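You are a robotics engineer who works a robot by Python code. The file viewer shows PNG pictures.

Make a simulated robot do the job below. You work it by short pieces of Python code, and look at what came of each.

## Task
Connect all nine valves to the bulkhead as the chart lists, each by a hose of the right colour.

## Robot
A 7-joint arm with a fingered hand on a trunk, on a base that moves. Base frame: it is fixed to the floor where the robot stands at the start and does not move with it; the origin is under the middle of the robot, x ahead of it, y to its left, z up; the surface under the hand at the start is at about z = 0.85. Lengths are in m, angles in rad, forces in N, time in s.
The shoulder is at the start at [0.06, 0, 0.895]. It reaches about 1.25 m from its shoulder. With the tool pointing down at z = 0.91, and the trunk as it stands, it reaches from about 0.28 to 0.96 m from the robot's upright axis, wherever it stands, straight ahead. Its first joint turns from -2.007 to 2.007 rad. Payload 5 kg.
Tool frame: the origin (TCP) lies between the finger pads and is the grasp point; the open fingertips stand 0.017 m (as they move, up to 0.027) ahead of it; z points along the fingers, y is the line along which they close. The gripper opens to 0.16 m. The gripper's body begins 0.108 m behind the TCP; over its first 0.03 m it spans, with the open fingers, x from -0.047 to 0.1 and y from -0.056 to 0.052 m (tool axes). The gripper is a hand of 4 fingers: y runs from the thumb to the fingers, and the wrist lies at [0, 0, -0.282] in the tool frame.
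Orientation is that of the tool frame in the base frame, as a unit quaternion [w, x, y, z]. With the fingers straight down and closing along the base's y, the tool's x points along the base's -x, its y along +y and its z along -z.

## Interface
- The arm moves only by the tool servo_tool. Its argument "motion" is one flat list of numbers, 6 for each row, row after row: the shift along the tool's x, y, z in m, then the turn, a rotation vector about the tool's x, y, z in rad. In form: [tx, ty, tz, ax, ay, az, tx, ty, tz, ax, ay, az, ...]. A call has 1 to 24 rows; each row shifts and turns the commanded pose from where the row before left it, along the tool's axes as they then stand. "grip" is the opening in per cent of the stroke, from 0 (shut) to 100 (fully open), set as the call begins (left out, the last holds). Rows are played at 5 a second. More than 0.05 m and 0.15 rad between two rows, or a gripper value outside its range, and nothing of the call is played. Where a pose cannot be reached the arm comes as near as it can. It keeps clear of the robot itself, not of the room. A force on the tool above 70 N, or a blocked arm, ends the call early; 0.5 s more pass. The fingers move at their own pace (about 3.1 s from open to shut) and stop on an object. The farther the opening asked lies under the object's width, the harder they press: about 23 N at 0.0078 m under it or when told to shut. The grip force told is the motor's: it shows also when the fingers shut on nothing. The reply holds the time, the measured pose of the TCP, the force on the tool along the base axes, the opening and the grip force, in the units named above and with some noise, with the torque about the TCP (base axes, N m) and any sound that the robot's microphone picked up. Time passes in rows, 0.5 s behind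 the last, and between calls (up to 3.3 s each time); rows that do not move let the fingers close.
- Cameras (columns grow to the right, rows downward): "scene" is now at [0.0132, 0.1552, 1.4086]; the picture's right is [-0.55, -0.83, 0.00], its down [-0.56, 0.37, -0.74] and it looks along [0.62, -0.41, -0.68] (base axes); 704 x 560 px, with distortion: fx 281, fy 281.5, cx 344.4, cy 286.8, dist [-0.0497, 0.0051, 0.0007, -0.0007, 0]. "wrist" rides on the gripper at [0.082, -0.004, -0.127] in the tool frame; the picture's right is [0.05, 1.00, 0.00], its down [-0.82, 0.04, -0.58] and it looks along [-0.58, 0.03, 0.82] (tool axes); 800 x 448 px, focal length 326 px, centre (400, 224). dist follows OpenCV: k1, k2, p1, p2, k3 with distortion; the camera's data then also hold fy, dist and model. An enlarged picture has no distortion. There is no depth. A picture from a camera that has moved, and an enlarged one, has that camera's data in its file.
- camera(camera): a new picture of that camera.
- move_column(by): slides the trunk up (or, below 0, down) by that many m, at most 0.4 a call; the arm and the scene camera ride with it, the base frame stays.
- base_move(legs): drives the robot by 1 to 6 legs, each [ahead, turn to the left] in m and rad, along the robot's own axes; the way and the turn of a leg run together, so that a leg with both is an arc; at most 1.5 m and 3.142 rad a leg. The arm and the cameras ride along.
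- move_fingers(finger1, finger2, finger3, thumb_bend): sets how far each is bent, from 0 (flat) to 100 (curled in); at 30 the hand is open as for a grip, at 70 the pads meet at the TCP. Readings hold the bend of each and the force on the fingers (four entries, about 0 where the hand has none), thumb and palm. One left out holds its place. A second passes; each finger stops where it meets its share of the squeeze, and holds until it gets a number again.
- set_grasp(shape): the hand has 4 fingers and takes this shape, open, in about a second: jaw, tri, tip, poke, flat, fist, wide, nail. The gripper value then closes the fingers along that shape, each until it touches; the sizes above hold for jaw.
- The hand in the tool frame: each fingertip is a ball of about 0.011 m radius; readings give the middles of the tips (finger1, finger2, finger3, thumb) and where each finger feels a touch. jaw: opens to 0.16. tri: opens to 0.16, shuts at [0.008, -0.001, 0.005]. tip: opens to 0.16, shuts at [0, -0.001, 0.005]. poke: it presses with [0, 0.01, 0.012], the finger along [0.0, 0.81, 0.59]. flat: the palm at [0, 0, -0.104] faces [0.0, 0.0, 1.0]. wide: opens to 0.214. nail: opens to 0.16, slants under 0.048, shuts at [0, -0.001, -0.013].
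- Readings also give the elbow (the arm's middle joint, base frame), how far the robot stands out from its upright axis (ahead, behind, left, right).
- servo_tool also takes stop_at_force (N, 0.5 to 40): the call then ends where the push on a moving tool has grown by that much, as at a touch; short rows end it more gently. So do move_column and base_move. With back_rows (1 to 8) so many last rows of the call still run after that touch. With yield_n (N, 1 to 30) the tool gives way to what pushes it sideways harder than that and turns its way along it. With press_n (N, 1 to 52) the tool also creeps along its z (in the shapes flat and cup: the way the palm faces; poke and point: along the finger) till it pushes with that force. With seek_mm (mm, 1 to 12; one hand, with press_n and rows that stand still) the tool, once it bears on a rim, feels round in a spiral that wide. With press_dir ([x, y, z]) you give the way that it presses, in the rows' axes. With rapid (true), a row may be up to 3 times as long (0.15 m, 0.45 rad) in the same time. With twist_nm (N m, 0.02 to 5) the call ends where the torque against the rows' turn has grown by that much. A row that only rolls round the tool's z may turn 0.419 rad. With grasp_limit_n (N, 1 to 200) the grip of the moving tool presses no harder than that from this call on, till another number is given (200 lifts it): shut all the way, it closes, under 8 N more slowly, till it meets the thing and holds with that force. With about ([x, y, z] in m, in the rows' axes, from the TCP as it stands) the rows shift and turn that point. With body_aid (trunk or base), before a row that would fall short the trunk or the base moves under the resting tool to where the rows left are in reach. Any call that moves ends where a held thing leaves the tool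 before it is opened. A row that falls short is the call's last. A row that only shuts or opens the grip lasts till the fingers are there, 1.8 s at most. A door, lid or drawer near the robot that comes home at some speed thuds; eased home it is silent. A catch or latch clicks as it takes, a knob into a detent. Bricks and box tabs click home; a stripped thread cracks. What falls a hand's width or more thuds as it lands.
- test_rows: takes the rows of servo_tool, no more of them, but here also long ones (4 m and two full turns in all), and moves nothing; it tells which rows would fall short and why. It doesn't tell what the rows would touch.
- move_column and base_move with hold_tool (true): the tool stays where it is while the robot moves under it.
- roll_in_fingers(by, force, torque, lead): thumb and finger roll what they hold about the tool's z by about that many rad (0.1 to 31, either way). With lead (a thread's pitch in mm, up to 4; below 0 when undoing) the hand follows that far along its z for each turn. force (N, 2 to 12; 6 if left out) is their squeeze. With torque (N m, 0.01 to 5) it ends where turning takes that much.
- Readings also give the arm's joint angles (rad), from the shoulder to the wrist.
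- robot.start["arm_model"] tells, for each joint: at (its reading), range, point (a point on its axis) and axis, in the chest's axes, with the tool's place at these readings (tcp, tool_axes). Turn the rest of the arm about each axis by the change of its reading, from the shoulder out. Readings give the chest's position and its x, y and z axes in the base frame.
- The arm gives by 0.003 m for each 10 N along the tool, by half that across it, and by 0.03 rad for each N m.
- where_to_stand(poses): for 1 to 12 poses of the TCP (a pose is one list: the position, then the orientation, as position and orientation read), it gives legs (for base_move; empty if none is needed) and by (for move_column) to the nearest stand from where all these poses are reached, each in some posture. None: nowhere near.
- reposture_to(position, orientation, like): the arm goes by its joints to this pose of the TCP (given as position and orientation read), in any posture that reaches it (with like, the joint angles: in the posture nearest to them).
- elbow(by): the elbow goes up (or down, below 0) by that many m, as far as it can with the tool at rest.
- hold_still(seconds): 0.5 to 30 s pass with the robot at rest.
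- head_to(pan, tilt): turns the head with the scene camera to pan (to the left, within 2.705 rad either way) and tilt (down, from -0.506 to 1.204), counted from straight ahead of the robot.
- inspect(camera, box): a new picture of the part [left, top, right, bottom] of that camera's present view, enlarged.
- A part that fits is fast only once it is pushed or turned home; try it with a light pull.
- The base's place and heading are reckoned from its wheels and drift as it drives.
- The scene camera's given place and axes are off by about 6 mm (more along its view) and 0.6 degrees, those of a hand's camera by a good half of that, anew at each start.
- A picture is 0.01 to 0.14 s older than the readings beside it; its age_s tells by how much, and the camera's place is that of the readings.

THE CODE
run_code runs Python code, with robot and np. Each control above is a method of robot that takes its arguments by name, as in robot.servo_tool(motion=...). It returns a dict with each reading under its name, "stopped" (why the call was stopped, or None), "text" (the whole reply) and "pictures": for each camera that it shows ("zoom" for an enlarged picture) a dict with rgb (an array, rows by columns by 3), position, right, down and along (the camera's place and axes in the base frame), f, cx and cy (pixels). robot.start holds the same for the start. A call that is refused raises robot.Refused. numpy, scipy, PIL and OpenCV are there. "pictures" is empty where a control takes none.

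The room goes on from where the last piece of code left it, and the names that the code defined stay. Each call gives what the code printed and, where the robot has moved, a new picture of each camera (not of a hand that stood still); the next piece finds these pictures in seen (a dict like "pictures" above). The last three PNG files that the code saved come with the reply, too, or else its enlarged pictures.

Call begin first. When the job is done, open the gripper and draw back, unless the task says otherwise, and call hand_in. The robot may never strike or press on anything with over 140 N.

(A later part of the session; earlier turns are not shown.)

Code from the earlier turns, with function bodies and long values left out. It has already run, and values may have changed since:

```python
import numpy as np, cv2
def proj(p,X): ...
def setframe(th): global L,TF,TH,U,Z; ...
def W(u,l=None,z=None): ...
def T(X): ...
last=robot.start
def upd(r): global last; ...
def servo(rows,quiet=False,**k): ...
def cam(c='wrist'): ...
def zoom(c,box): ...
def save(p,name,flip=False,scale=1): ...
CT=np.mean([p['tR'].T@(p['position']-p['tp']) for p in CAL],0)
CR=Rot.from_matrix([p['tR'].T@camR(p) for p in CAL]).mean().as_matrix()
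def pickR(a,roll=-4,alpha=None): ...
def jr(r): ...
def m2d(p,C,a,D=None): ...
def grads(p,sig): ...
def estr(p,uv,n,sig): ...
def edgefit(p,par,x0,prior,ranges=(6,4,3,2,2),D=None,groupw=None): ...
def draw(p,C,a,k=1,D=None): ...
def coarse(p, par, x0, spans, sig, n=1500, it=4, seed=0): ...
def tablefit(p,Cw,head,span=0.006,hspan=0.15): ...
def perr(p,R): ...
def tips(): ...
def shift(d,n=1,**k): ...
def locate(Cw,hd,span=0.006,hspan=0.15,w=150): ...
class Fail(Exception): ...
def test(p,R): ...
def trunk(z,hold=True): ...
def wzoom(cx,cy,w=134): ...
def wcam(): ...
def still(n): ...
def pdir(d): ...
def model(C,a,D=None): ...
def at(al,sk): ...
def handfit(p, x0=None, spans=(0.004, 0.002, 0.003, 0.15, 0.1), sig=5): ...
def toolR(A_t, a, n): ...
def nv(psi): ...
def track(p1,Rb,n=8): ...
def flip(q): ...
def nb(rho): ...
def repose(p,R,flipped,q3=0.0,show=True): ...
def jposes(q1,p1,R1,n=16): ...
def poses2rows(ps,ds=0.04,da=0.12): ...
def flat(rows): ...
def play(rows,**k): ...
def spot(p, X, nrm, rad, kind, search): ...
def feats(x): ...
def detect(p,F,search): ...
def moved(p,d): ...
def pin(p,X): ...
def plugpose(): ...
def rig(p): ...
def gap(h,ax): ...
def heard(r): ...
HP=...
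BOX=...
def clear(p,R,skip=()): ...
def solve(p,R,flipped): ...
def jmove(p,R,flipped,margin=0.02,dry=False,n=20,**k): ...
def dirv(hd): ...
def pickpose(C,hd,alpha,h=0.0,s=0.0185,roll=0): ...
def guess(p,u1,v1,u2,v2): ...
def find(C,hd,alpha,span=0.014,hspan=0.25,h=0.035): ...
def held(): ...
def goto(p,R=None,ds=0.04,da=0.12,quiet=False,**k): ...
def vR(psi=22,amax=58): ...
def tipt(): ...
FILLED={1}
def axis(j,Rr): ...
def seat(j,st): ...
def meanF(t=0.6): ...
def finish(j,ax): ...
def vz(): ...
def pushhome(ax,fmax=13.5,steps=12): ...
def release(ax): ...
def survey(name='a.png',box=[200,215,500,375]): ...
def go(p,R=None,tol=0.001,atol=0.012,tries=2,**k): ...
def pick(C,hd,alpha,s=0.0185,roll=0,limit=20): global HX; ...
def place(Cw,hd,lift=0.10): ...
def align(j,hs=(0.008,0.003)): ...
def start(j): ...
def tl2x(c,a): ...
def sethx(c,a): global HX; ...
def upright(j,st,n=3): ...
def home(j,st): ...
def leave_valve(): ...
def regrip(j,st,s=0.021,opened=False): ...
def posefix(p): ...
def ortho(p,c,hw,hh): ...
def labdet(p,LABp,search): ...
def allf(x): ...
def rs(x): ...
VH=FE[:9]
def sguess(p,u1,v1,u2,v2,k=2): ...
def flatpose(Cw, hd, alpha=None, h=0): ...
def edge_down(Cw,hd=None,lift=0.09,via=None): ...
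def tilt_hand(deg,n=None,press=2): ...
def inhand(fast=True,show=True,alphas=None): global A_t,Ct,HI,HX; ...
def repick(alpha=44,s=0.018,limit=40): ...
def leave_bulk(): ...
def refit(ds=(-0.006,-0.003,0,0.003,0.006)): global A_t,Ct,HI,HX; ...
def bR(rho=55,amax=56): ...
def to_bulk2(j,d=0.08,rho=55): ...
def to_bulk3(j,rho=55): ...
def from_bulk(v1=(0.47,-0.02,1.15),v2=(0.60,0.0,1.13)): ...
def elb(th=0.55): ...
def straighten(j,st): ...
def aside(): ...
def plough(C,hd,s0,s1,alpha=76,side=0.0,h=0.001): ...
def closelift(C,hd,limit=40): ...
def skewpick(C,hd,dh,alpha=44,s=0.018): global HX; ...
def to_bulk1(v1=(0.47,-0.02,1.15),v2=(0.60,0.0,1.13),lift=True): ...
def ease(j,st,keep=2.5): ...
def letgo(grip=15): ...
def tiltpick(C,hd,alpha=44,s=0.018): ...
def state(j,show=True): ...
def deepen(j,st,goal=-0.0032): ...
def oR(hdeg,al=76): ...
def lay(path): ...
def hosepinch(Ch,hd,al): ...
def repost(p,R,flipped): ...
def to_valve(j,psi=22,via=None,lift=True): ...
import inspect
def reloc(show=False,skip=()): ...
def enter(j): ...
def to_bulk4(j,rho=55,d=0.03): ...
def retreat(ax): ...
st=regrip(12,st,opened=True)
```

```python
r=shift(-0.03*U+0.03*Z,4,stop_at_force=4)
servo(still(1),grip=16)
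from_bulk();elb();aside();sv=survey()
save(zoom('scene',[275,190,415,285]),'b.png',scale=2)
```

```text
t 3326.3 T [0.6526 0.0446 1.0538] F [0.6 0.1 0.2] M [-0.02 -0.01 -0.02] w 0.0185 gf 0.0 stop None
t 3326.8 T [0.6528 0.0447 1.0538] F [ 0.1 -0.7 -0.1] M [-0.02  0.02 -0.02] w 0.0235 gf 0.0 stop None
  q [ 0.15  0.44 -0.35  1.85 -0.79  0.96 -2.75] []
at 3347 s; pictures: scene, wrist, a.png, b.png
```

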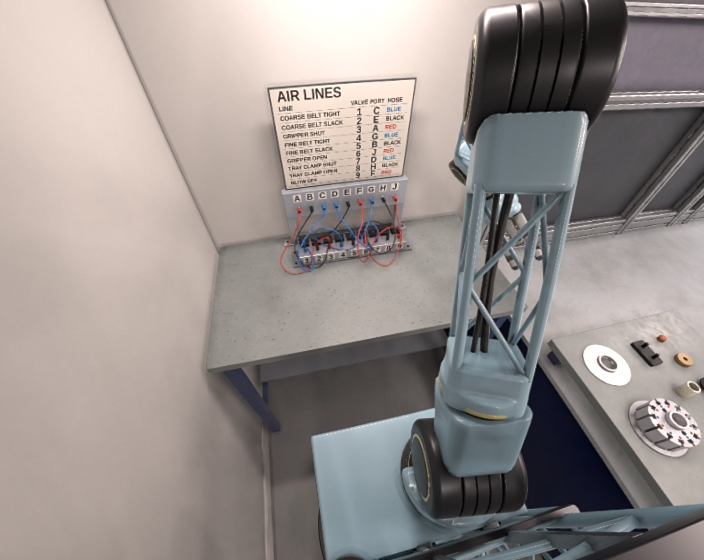

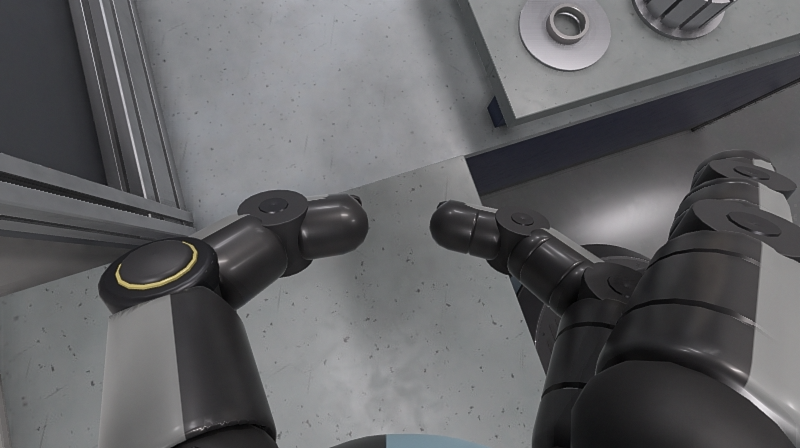

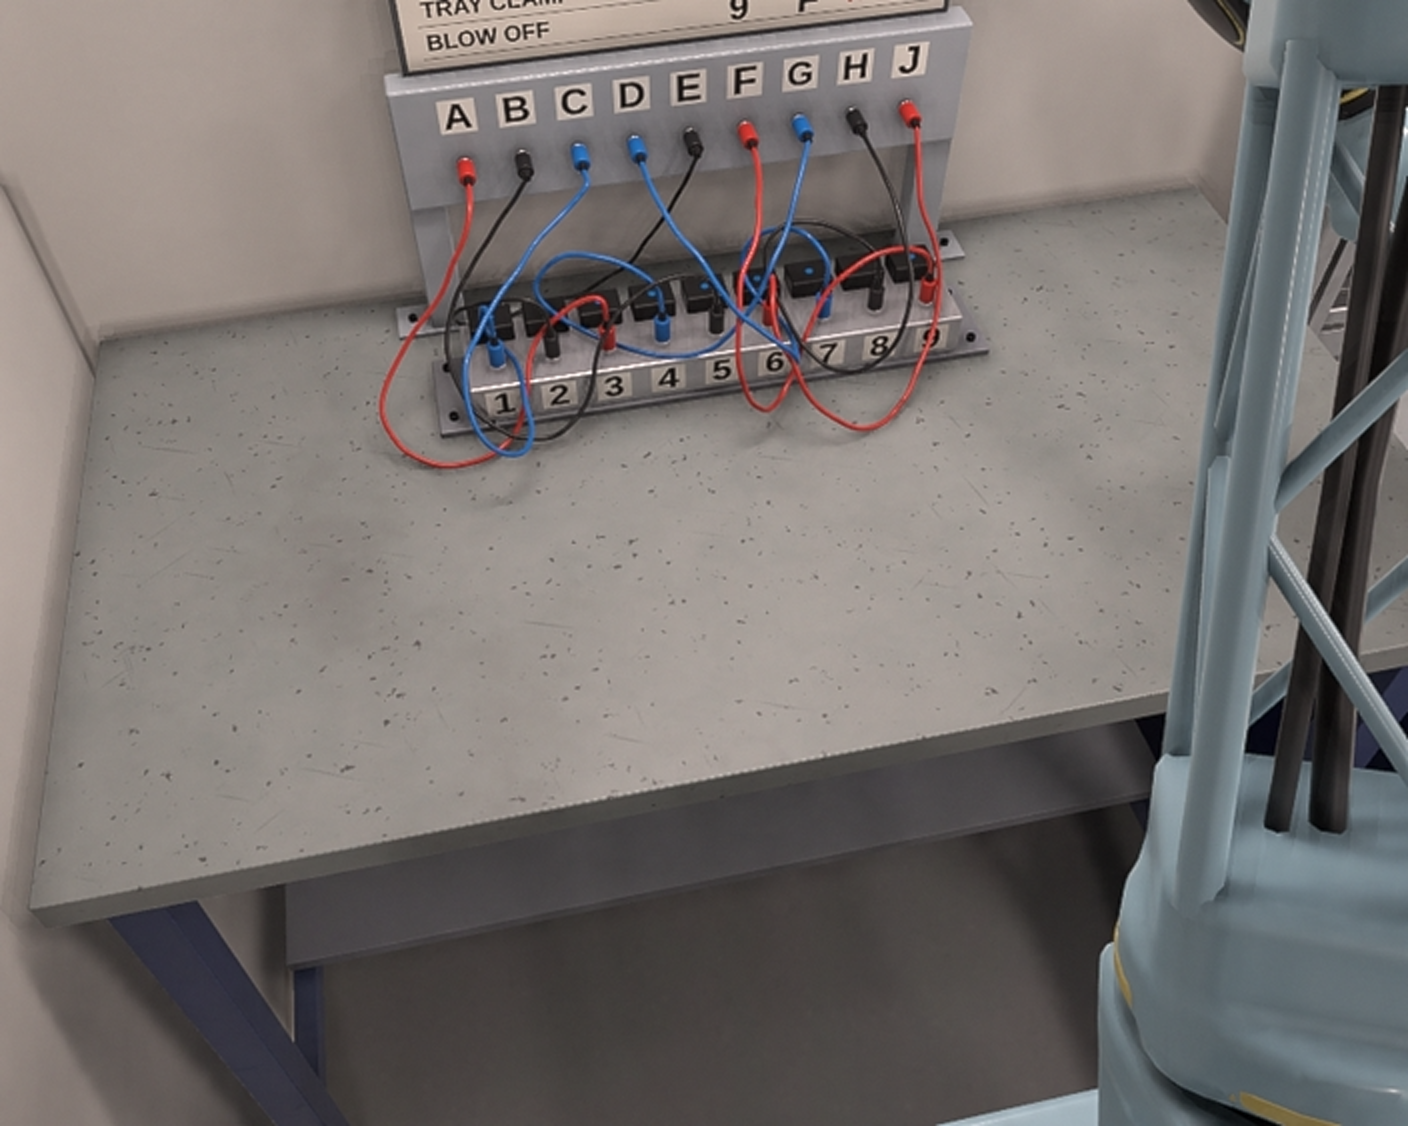

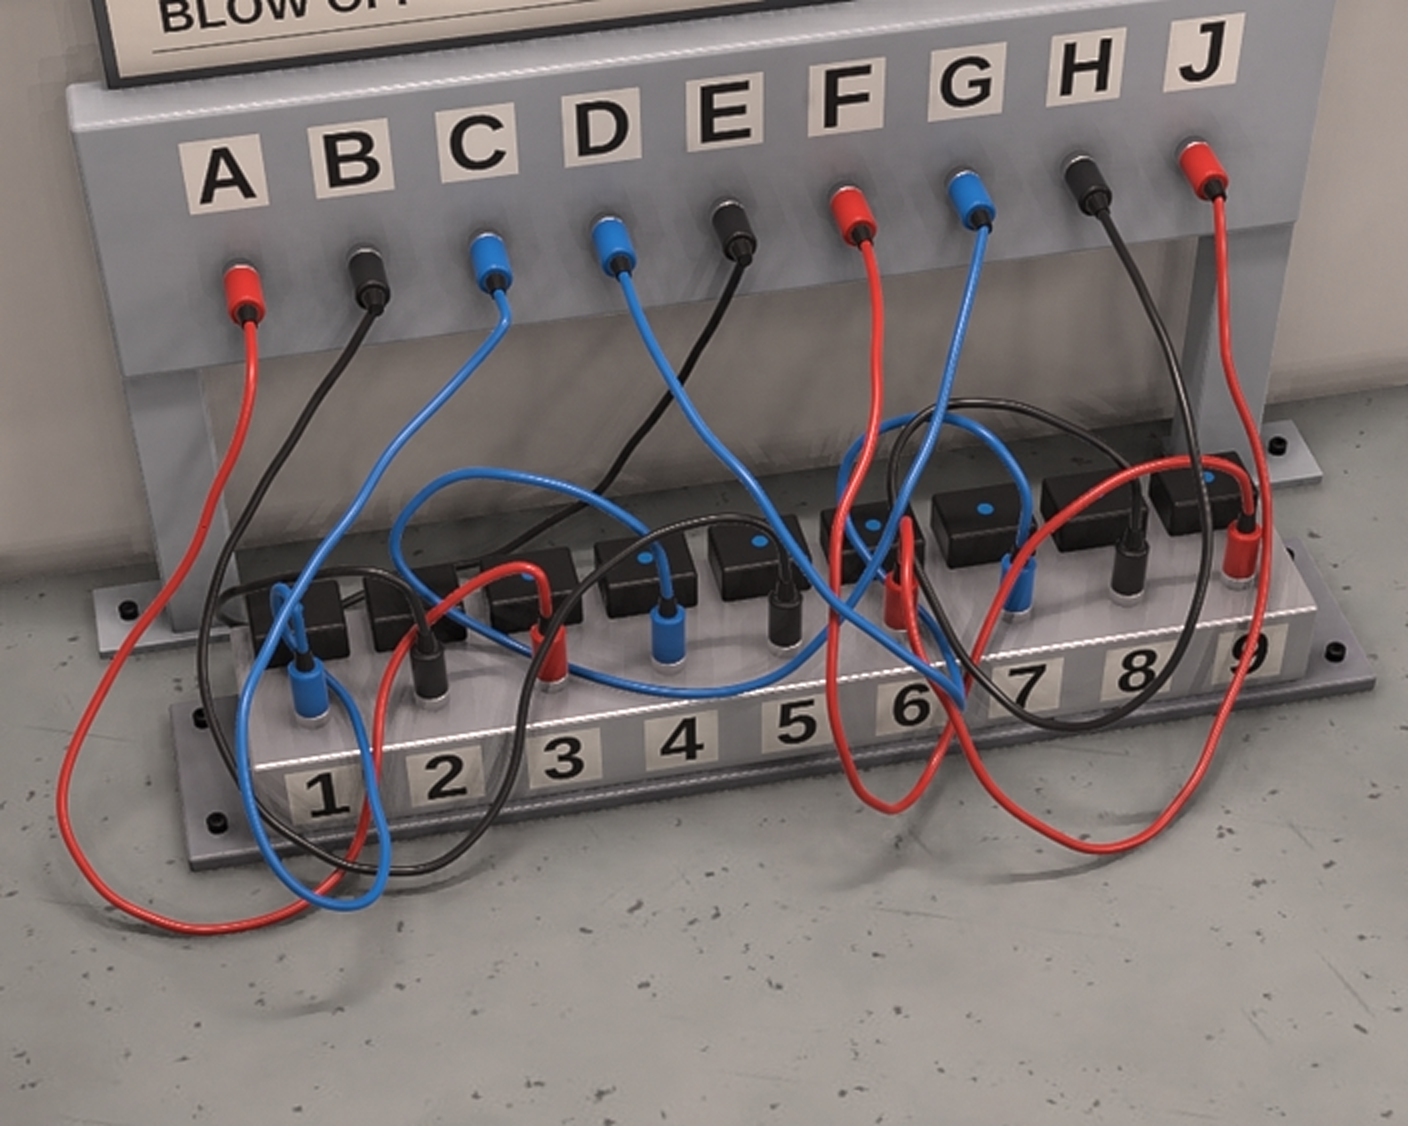

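```python
save(zoom('scene',[260,70,425,200]),'a.png',scale=2)
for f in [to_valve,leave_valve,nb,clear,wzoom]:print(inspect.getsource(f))
print(BOX)
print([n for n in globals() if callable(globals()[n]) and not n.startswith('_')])
```

```text
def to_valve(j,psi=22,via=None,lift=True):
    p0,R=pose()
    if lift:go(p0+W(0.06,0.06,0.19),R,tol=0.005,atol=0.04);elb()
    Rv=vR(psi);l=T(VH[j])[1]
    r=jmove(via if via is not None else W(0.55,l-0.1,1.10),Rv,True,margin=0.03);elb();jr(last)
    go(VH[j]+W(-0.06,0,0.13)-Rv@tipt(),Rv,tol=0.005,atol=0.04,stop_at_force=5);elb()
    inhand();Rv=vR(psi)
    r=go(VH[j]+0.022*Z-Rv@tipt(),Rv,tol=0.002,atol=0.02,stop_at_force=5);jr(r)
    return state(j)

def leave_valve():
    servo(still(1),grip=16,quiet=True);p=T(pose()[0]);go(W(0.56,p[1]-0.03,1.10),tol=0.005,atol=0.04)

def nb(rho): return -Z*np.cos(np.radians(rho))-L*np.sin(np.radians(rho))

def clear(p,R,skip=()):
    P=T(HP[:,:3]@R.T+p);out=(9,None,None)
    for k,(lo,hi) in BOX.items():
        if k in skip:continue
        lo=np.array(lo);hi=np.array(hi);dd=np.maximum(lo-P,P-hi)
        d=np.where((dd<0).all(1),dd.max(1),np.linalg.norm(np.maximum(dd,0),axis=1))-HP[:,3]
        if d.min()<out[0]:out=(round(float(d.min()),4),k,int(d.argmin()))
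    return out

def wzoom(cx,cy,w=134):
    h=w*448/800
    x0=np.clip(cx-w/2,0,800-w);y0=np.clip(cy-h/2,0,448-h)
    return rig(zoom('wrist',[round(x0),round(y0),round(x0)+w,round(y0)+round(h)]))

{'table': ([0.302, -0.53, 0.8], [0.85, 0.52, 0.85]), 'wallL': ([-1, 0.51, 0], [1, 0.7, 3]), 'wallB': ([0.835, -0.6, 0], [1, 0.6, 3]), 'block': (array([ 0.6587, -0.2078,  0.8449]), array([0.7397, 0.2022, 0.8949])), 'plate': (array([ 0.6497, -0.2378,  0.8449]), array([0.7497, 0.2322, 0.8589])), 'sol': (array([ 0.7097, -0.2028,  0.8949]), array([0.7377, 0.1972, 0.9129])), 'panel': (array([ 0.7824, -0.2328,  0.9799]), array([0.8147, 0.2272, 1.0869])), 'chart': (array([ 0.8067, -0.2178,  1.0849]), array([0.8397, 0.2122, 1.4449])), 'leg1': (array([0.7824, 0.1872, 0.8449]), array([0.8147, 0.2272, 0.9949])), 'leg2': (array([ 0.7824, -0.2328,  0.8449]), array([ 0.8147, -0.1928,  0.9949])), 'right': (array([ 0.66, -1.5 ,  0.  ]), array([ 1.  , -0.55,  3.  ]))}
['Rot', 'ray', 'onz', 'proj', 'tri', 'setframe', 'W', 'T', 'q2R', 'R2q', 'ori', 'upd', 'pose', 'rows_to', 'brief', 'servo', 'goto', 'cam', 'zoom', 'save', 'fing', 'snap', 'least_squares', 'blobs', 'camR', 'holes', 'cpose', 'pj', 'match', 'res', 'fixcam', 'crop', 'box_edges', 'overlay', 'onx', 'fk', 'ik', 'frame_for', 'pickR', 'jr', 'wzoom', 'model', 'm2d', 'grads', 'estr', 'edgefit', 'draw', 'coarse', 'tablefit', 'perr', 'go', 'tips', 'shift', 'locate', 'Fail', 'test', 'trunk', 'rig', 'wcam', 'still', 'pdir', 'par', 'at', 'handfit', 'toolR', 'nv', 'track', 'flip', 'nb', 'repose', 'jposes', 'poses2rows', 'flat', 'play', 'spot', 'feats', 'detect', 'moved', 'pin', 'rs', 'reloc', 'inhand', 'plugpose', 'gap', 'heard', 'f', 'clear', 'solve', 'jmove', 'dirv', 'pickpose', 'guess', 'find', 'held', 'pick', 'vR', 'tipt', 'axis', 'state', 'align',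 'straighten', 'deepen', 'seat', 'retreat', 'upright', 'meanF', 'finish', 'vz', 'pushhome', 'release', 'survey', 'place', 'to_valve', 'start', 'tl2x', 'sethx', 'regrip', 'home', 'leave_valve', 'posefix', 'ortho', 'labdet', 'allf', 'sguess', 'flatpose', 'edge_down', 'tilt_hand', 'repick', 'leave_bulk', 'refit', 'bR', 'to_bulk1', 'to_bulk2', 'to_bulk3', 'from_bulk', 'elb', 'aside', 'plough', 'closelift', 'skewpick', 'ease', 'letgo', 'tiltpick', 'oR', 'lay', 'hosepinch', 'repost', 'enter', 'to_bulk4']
at 3347 s; pictures: a.png
```

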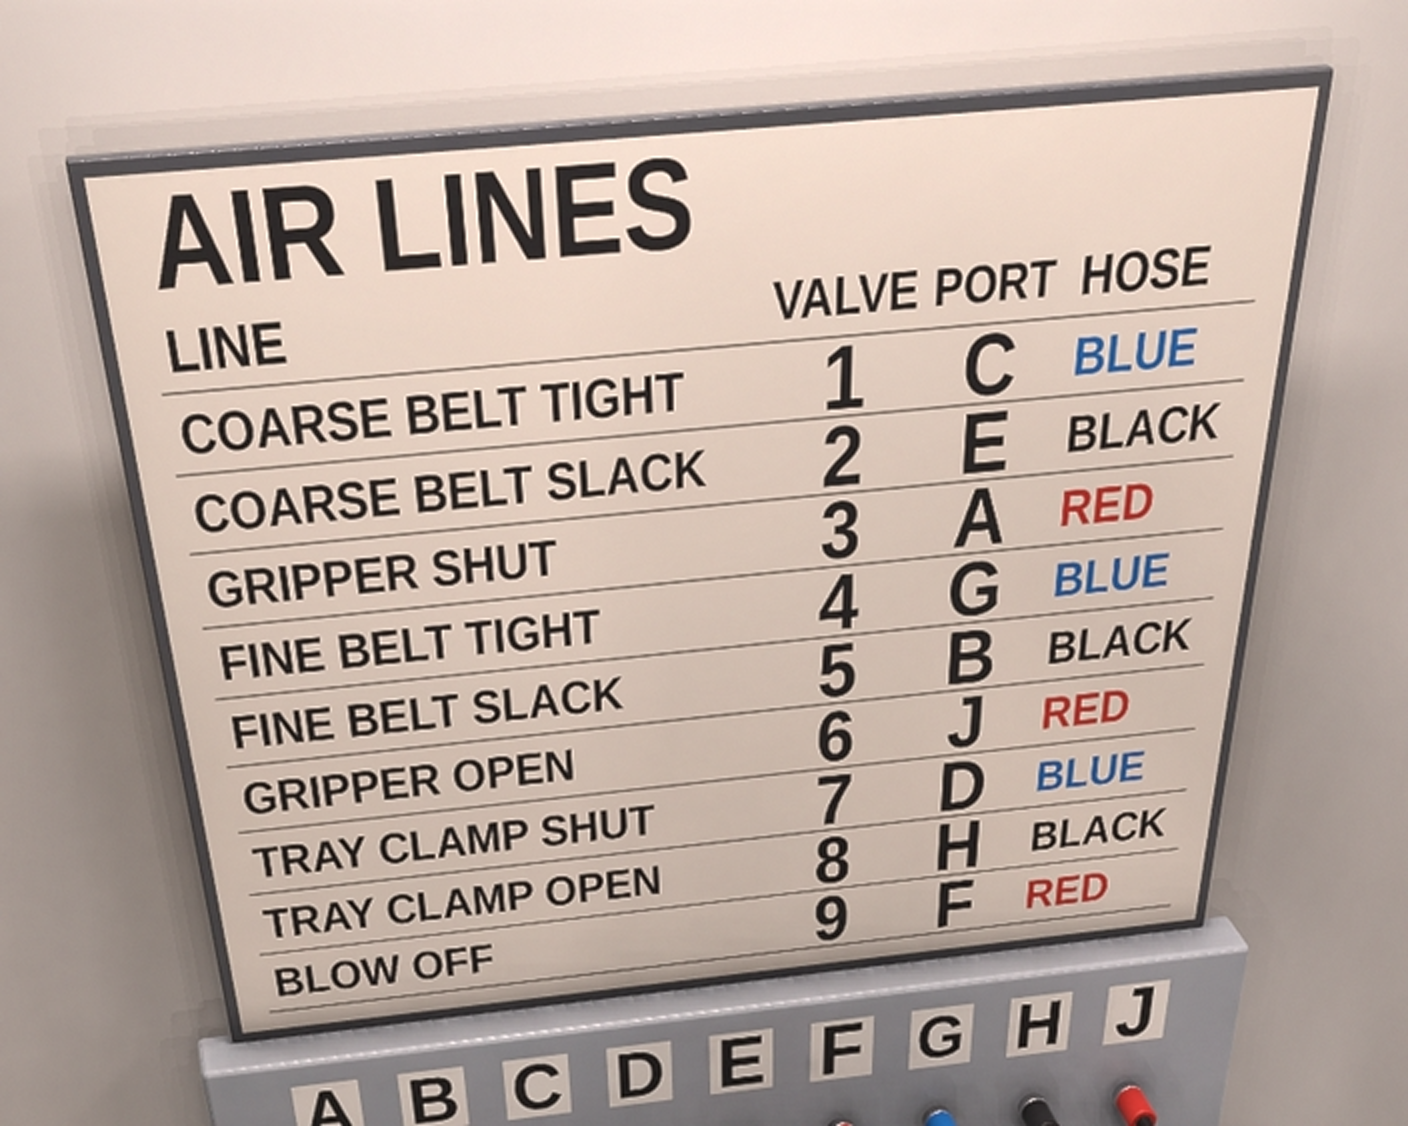

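```python
Rv=vR(22)
print(T(Rv@CR[:,2]).round(2),T(Rv@CR[:,1]).round(2),T(Rv@CT).round(3))
print(T(HP[:,:3]@Rv.T).round(3))
jmove(W(0.48,-0.15,1.10),Rv,True,margin=0.03,dry=True)
for l in (-0.1,0.12):
    print(solve(W(0.50,l,0.95),Rv,True).round(2),clear(W(0.50,l,0.95),Rv))
```

```text
[ 0.89  0.4  -0.21] [0.19 0.09 0.98] [-0.135 -0.061  0.039]
[[-0.016  0.015  0.01 ]
 [ 0.    -0.024  0.009]
 [-0.03   0.037  0.016]
 [ 0.008 -0.051  0.012]
 [-0.009 -0.078  0.038]
 [-0.056  0.039  0.042]
 [-0.077  0.104 -0.006]
 [-0.035  0.119  0.035]
 [-0.092  0.059  0.027]
 [-0.05   0.075  0.067]
 [-0.134 -0.06   0.038]
 [-0.051 -0.026  0.165]
 [-0.087 -0.038  0.103]
 [-0.13  -0.058  0.154]
 [-0.175 -0.077  0.207]]
[ 0.54  0.08 -0.    2.25 -2.02 -0.66 -0.22] (0.1376, 'right', 3) 23
[ 0.42  -0.442  1.074]
[ 0.477 -0.46   1.086]
[ 0.53  -0.43   1.099]
[ 0.557 -0.357  1.108]
[ 0.543 -0.256  1.108]
[ 0.48 -0.15  1.1 ]
[ 0.42  0.34  0.    2.36 -1.38 -0.54 -0.86] (0.0835, 'table', 6)
[-0.1   0.3  -0.    2.44 -0.6  -0.38 -1.19] (0.0835, 'table', 6)
at 3347 s; pictures: none, as the robot has not moved
```

```python
r=jmove(W(0.48,-0.15,1.10),Rv,True,margin=0.03);jr(r);elb()
r=go(W(0.50,-0.10,0.955),Rv,tol=0.004,atol=0.03,stop_at_force=4);jr(r)
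def look(idx,w=134,h=0.012):
    upd(robot.hold_still(seconds=0.5));p=rig(cam());out=[]
    for i in idx:
        X=VH[i]+h*Z;uv=proj(p,X)[0];q=wzoom(uv[0],uv[1],w);u=proj(q,X)[0]
        im=np.pad(q['rgb'],((200,200),(200,200),(0,0)))
        x,y=int(u[0])+200,int(u[1])+200
        out.append(np.ascontiguousarray(im[y-170:y+170,x-110:x+110][::-1,::-1]))
        cv2.putText(out[-1],str(i+1),(5,30),0,1,(255,255,0),2)
    return np.hstack(out)
save(look([4,5,6,7,8]),'a.png')
```

```text
other posture [ 1.82  0.61  1.61  2.26 -0.32  0.34 -2.06] [ 0.54  0.08 -0.    2.25 -2.02 -0.66 -0.22]
  q [ 1.82  0.61  1.61  2.26 -0.32  0.34 -2.06] []
elbow [ 1.76  0.3   1.38  2.26  0.69  0.4  -3.  ]
  q [ 1.36  0.63  1.13  2.36  0.36 -0.04 -2.78] []
at 3363 s; pictures: scene, wrist, a.png
```

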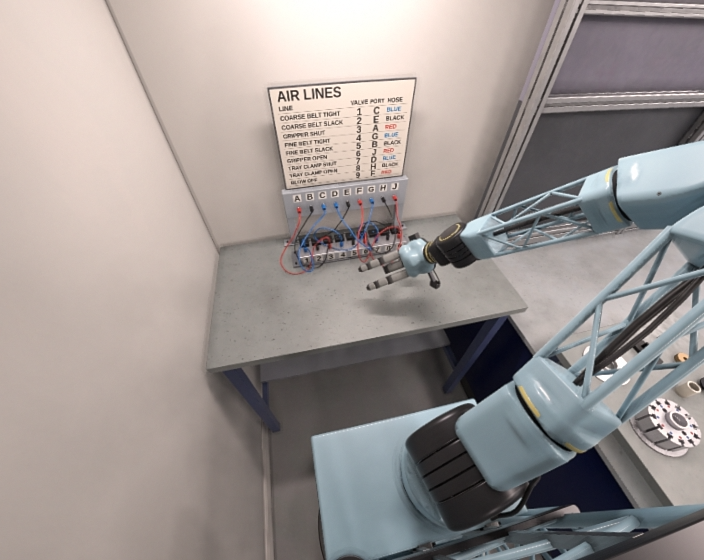

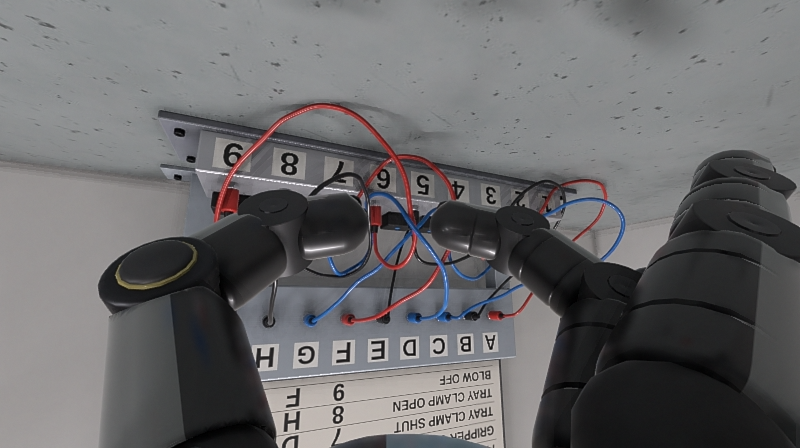

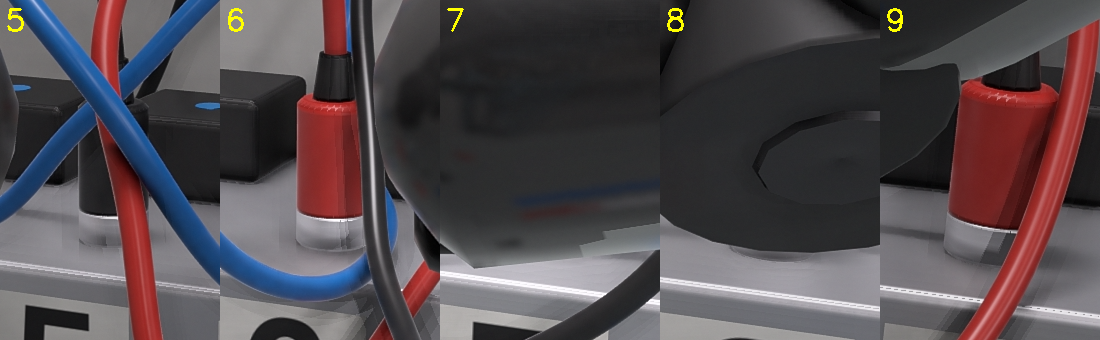

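```python
print(last['elbow'],T(np.array(last['elbow'])),last['ft_force'])
r=go(W(0.50,-0.10,0.995),Rv,tol=0.004,atol=0.03,stop_at_force=4);jr(r);print(last['elbow'])
save(np.vstack([look([4,5,6,7,8]),look([0,1,2,3,4])]),'a.png')
```

```text
[-0.0774, -0.285, 1.4908] [ 0.0263 -0.2941  1.4908] [-0.1, 0.2, 0.2]
  q [ 1.45  0.55  1.23  2.35  0.36  0.05 -2.73] []
[-0.0968, -0.2453, 1.5185]
at 3366 s; pictures: scene, wrist, a.png
```

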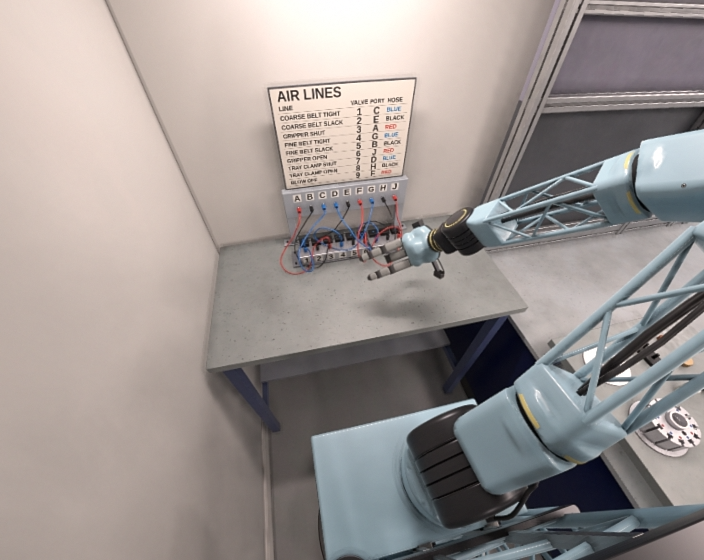

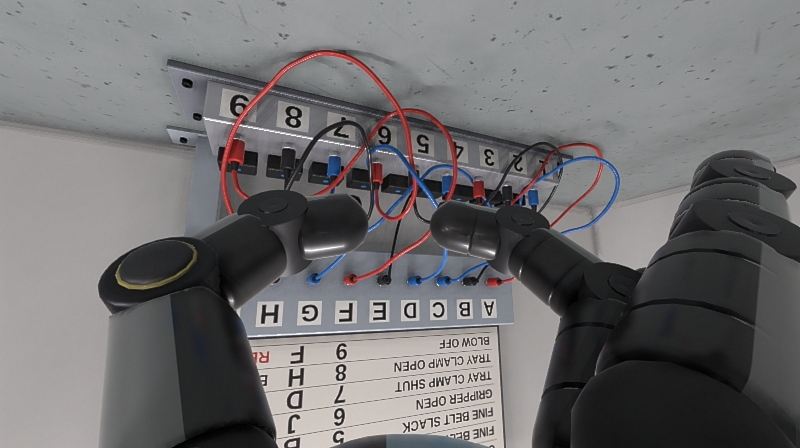

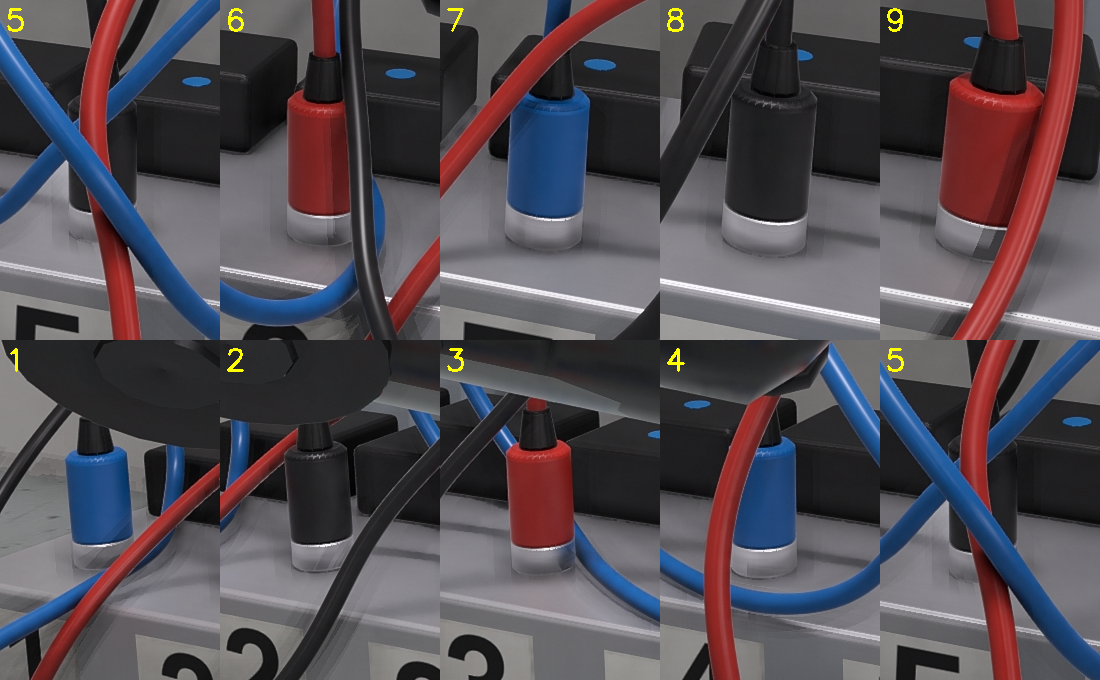

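```python
save(wzoom(455,280,134),'b.png',True)
r=go(W(0.43,-0.12,1.06),Rv,tol=0.005,atol=0.04,stop_at_force=4);jr(r);print(last['elbow'])
r=servo(still(10),grip=100);print(tips())
upd(robot.hold_still(seconds=3));print(heard(last))
save(zoom('scene',[275,190,415,285]),'a.png',scale=2)
```

```text
q [ 1.92  0.46  1.6   2.42  0.35  0.22 -2.7 ] []
[-0.1855, -0.1708, 1.5446]
t 3374.8 T [ 0.4305 -0.1199  1.0597] F [-0.3  0.2  0.3] M [-0.02 -0.01  0.03] w 0.1602 gf 0.0 stop None
[[ 0.3537 -0.0155  1.0542]
 [ 0.4001 -0.0344  1.057 ]
 [ 0.3952 -0.0013  1.0951]
 [ 0.4672 -0.2055  1.0538]]
[]
at 3378 s; pictures: scene, wrist, b.png, a.png
```

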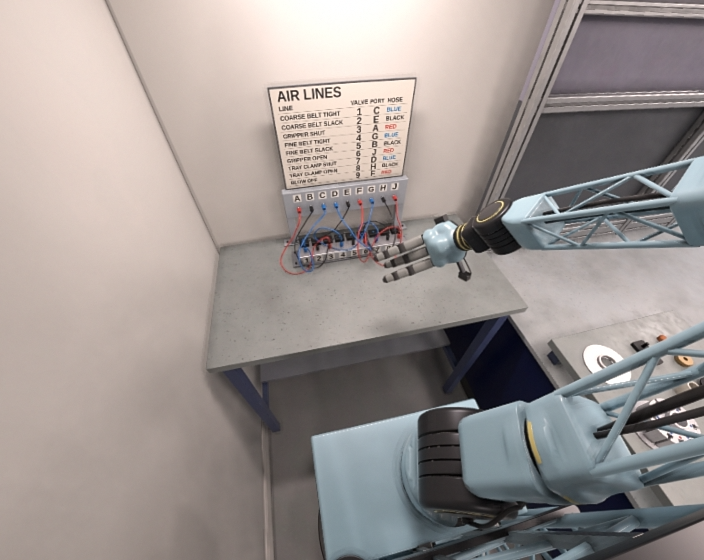

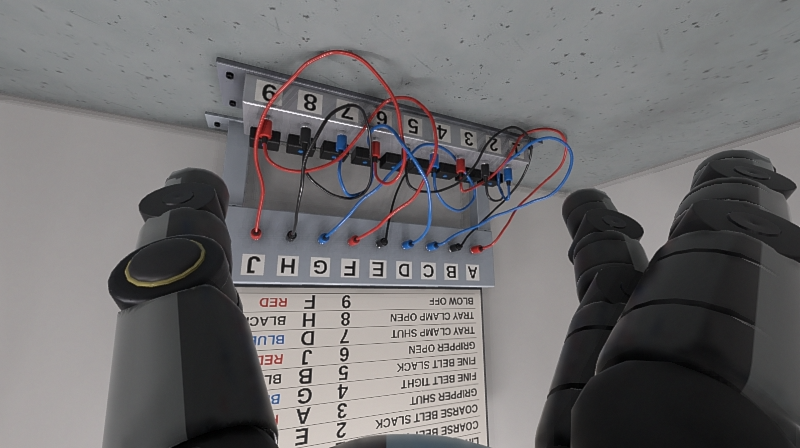

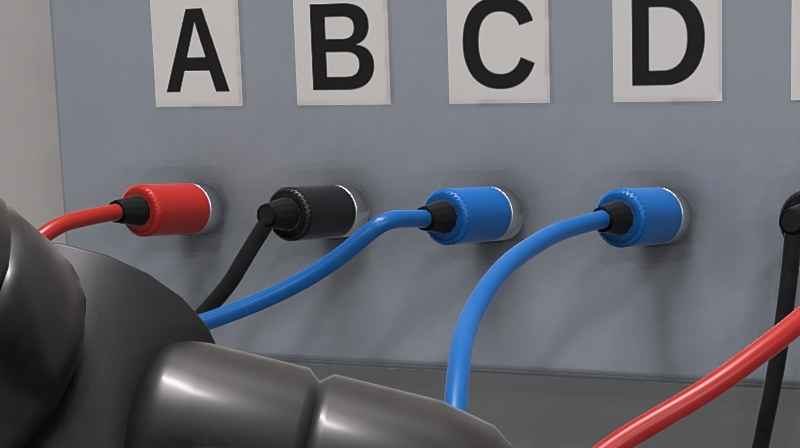

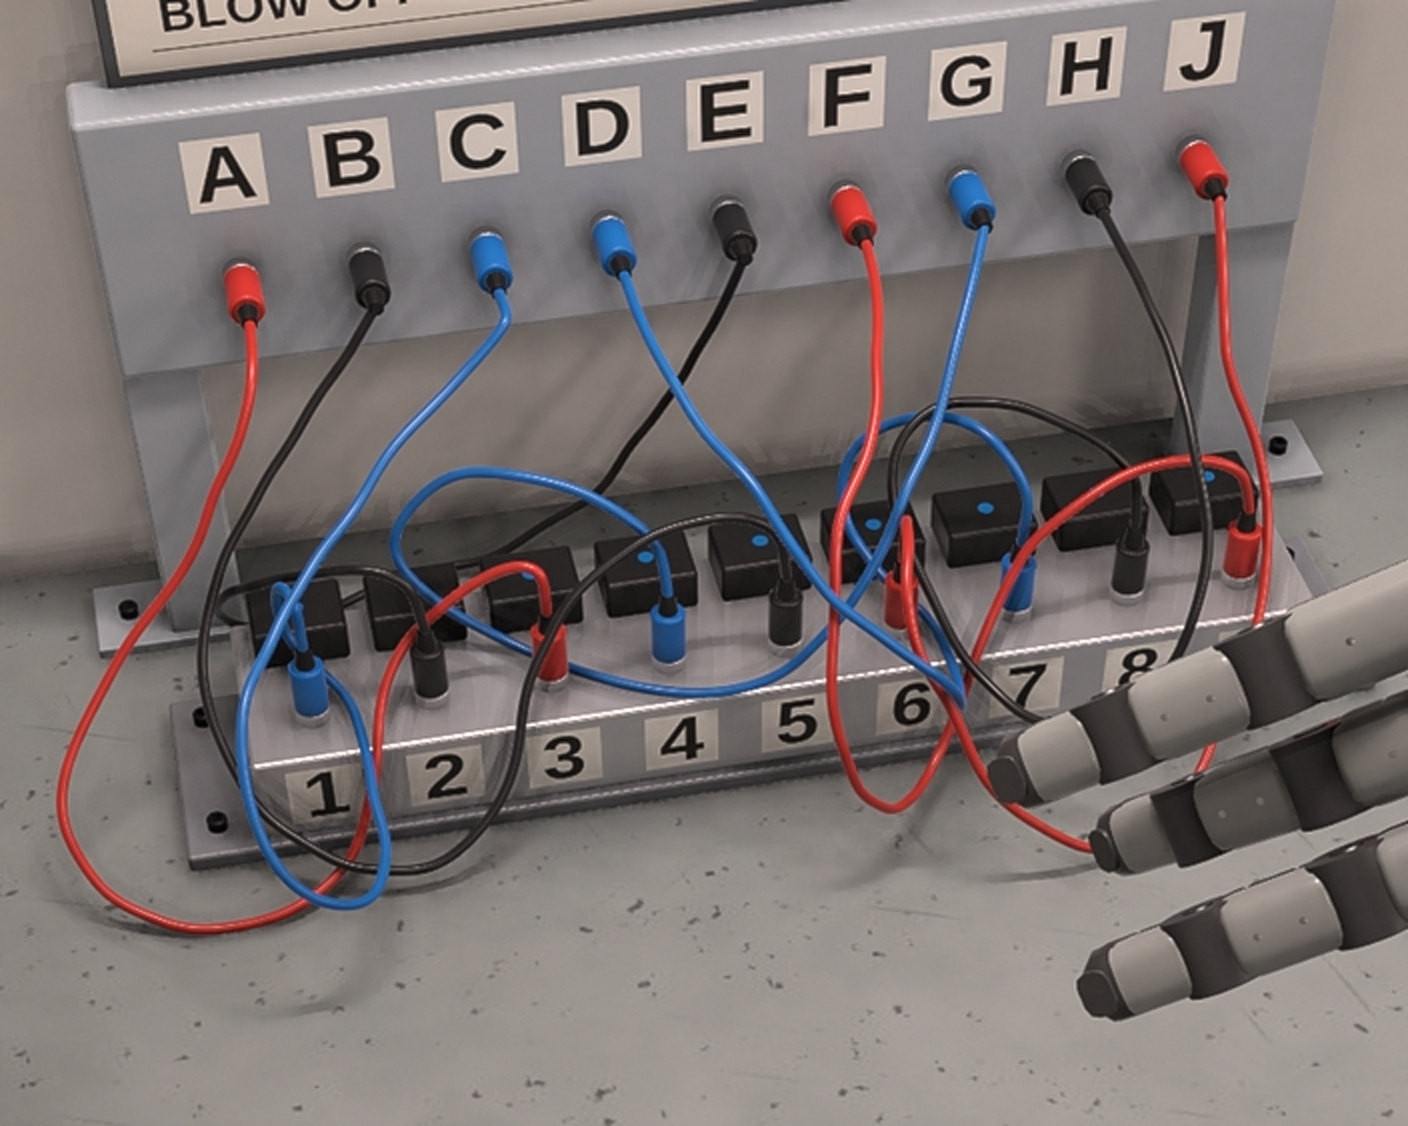

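Request:
hand_in()

```text
Handed in.
```

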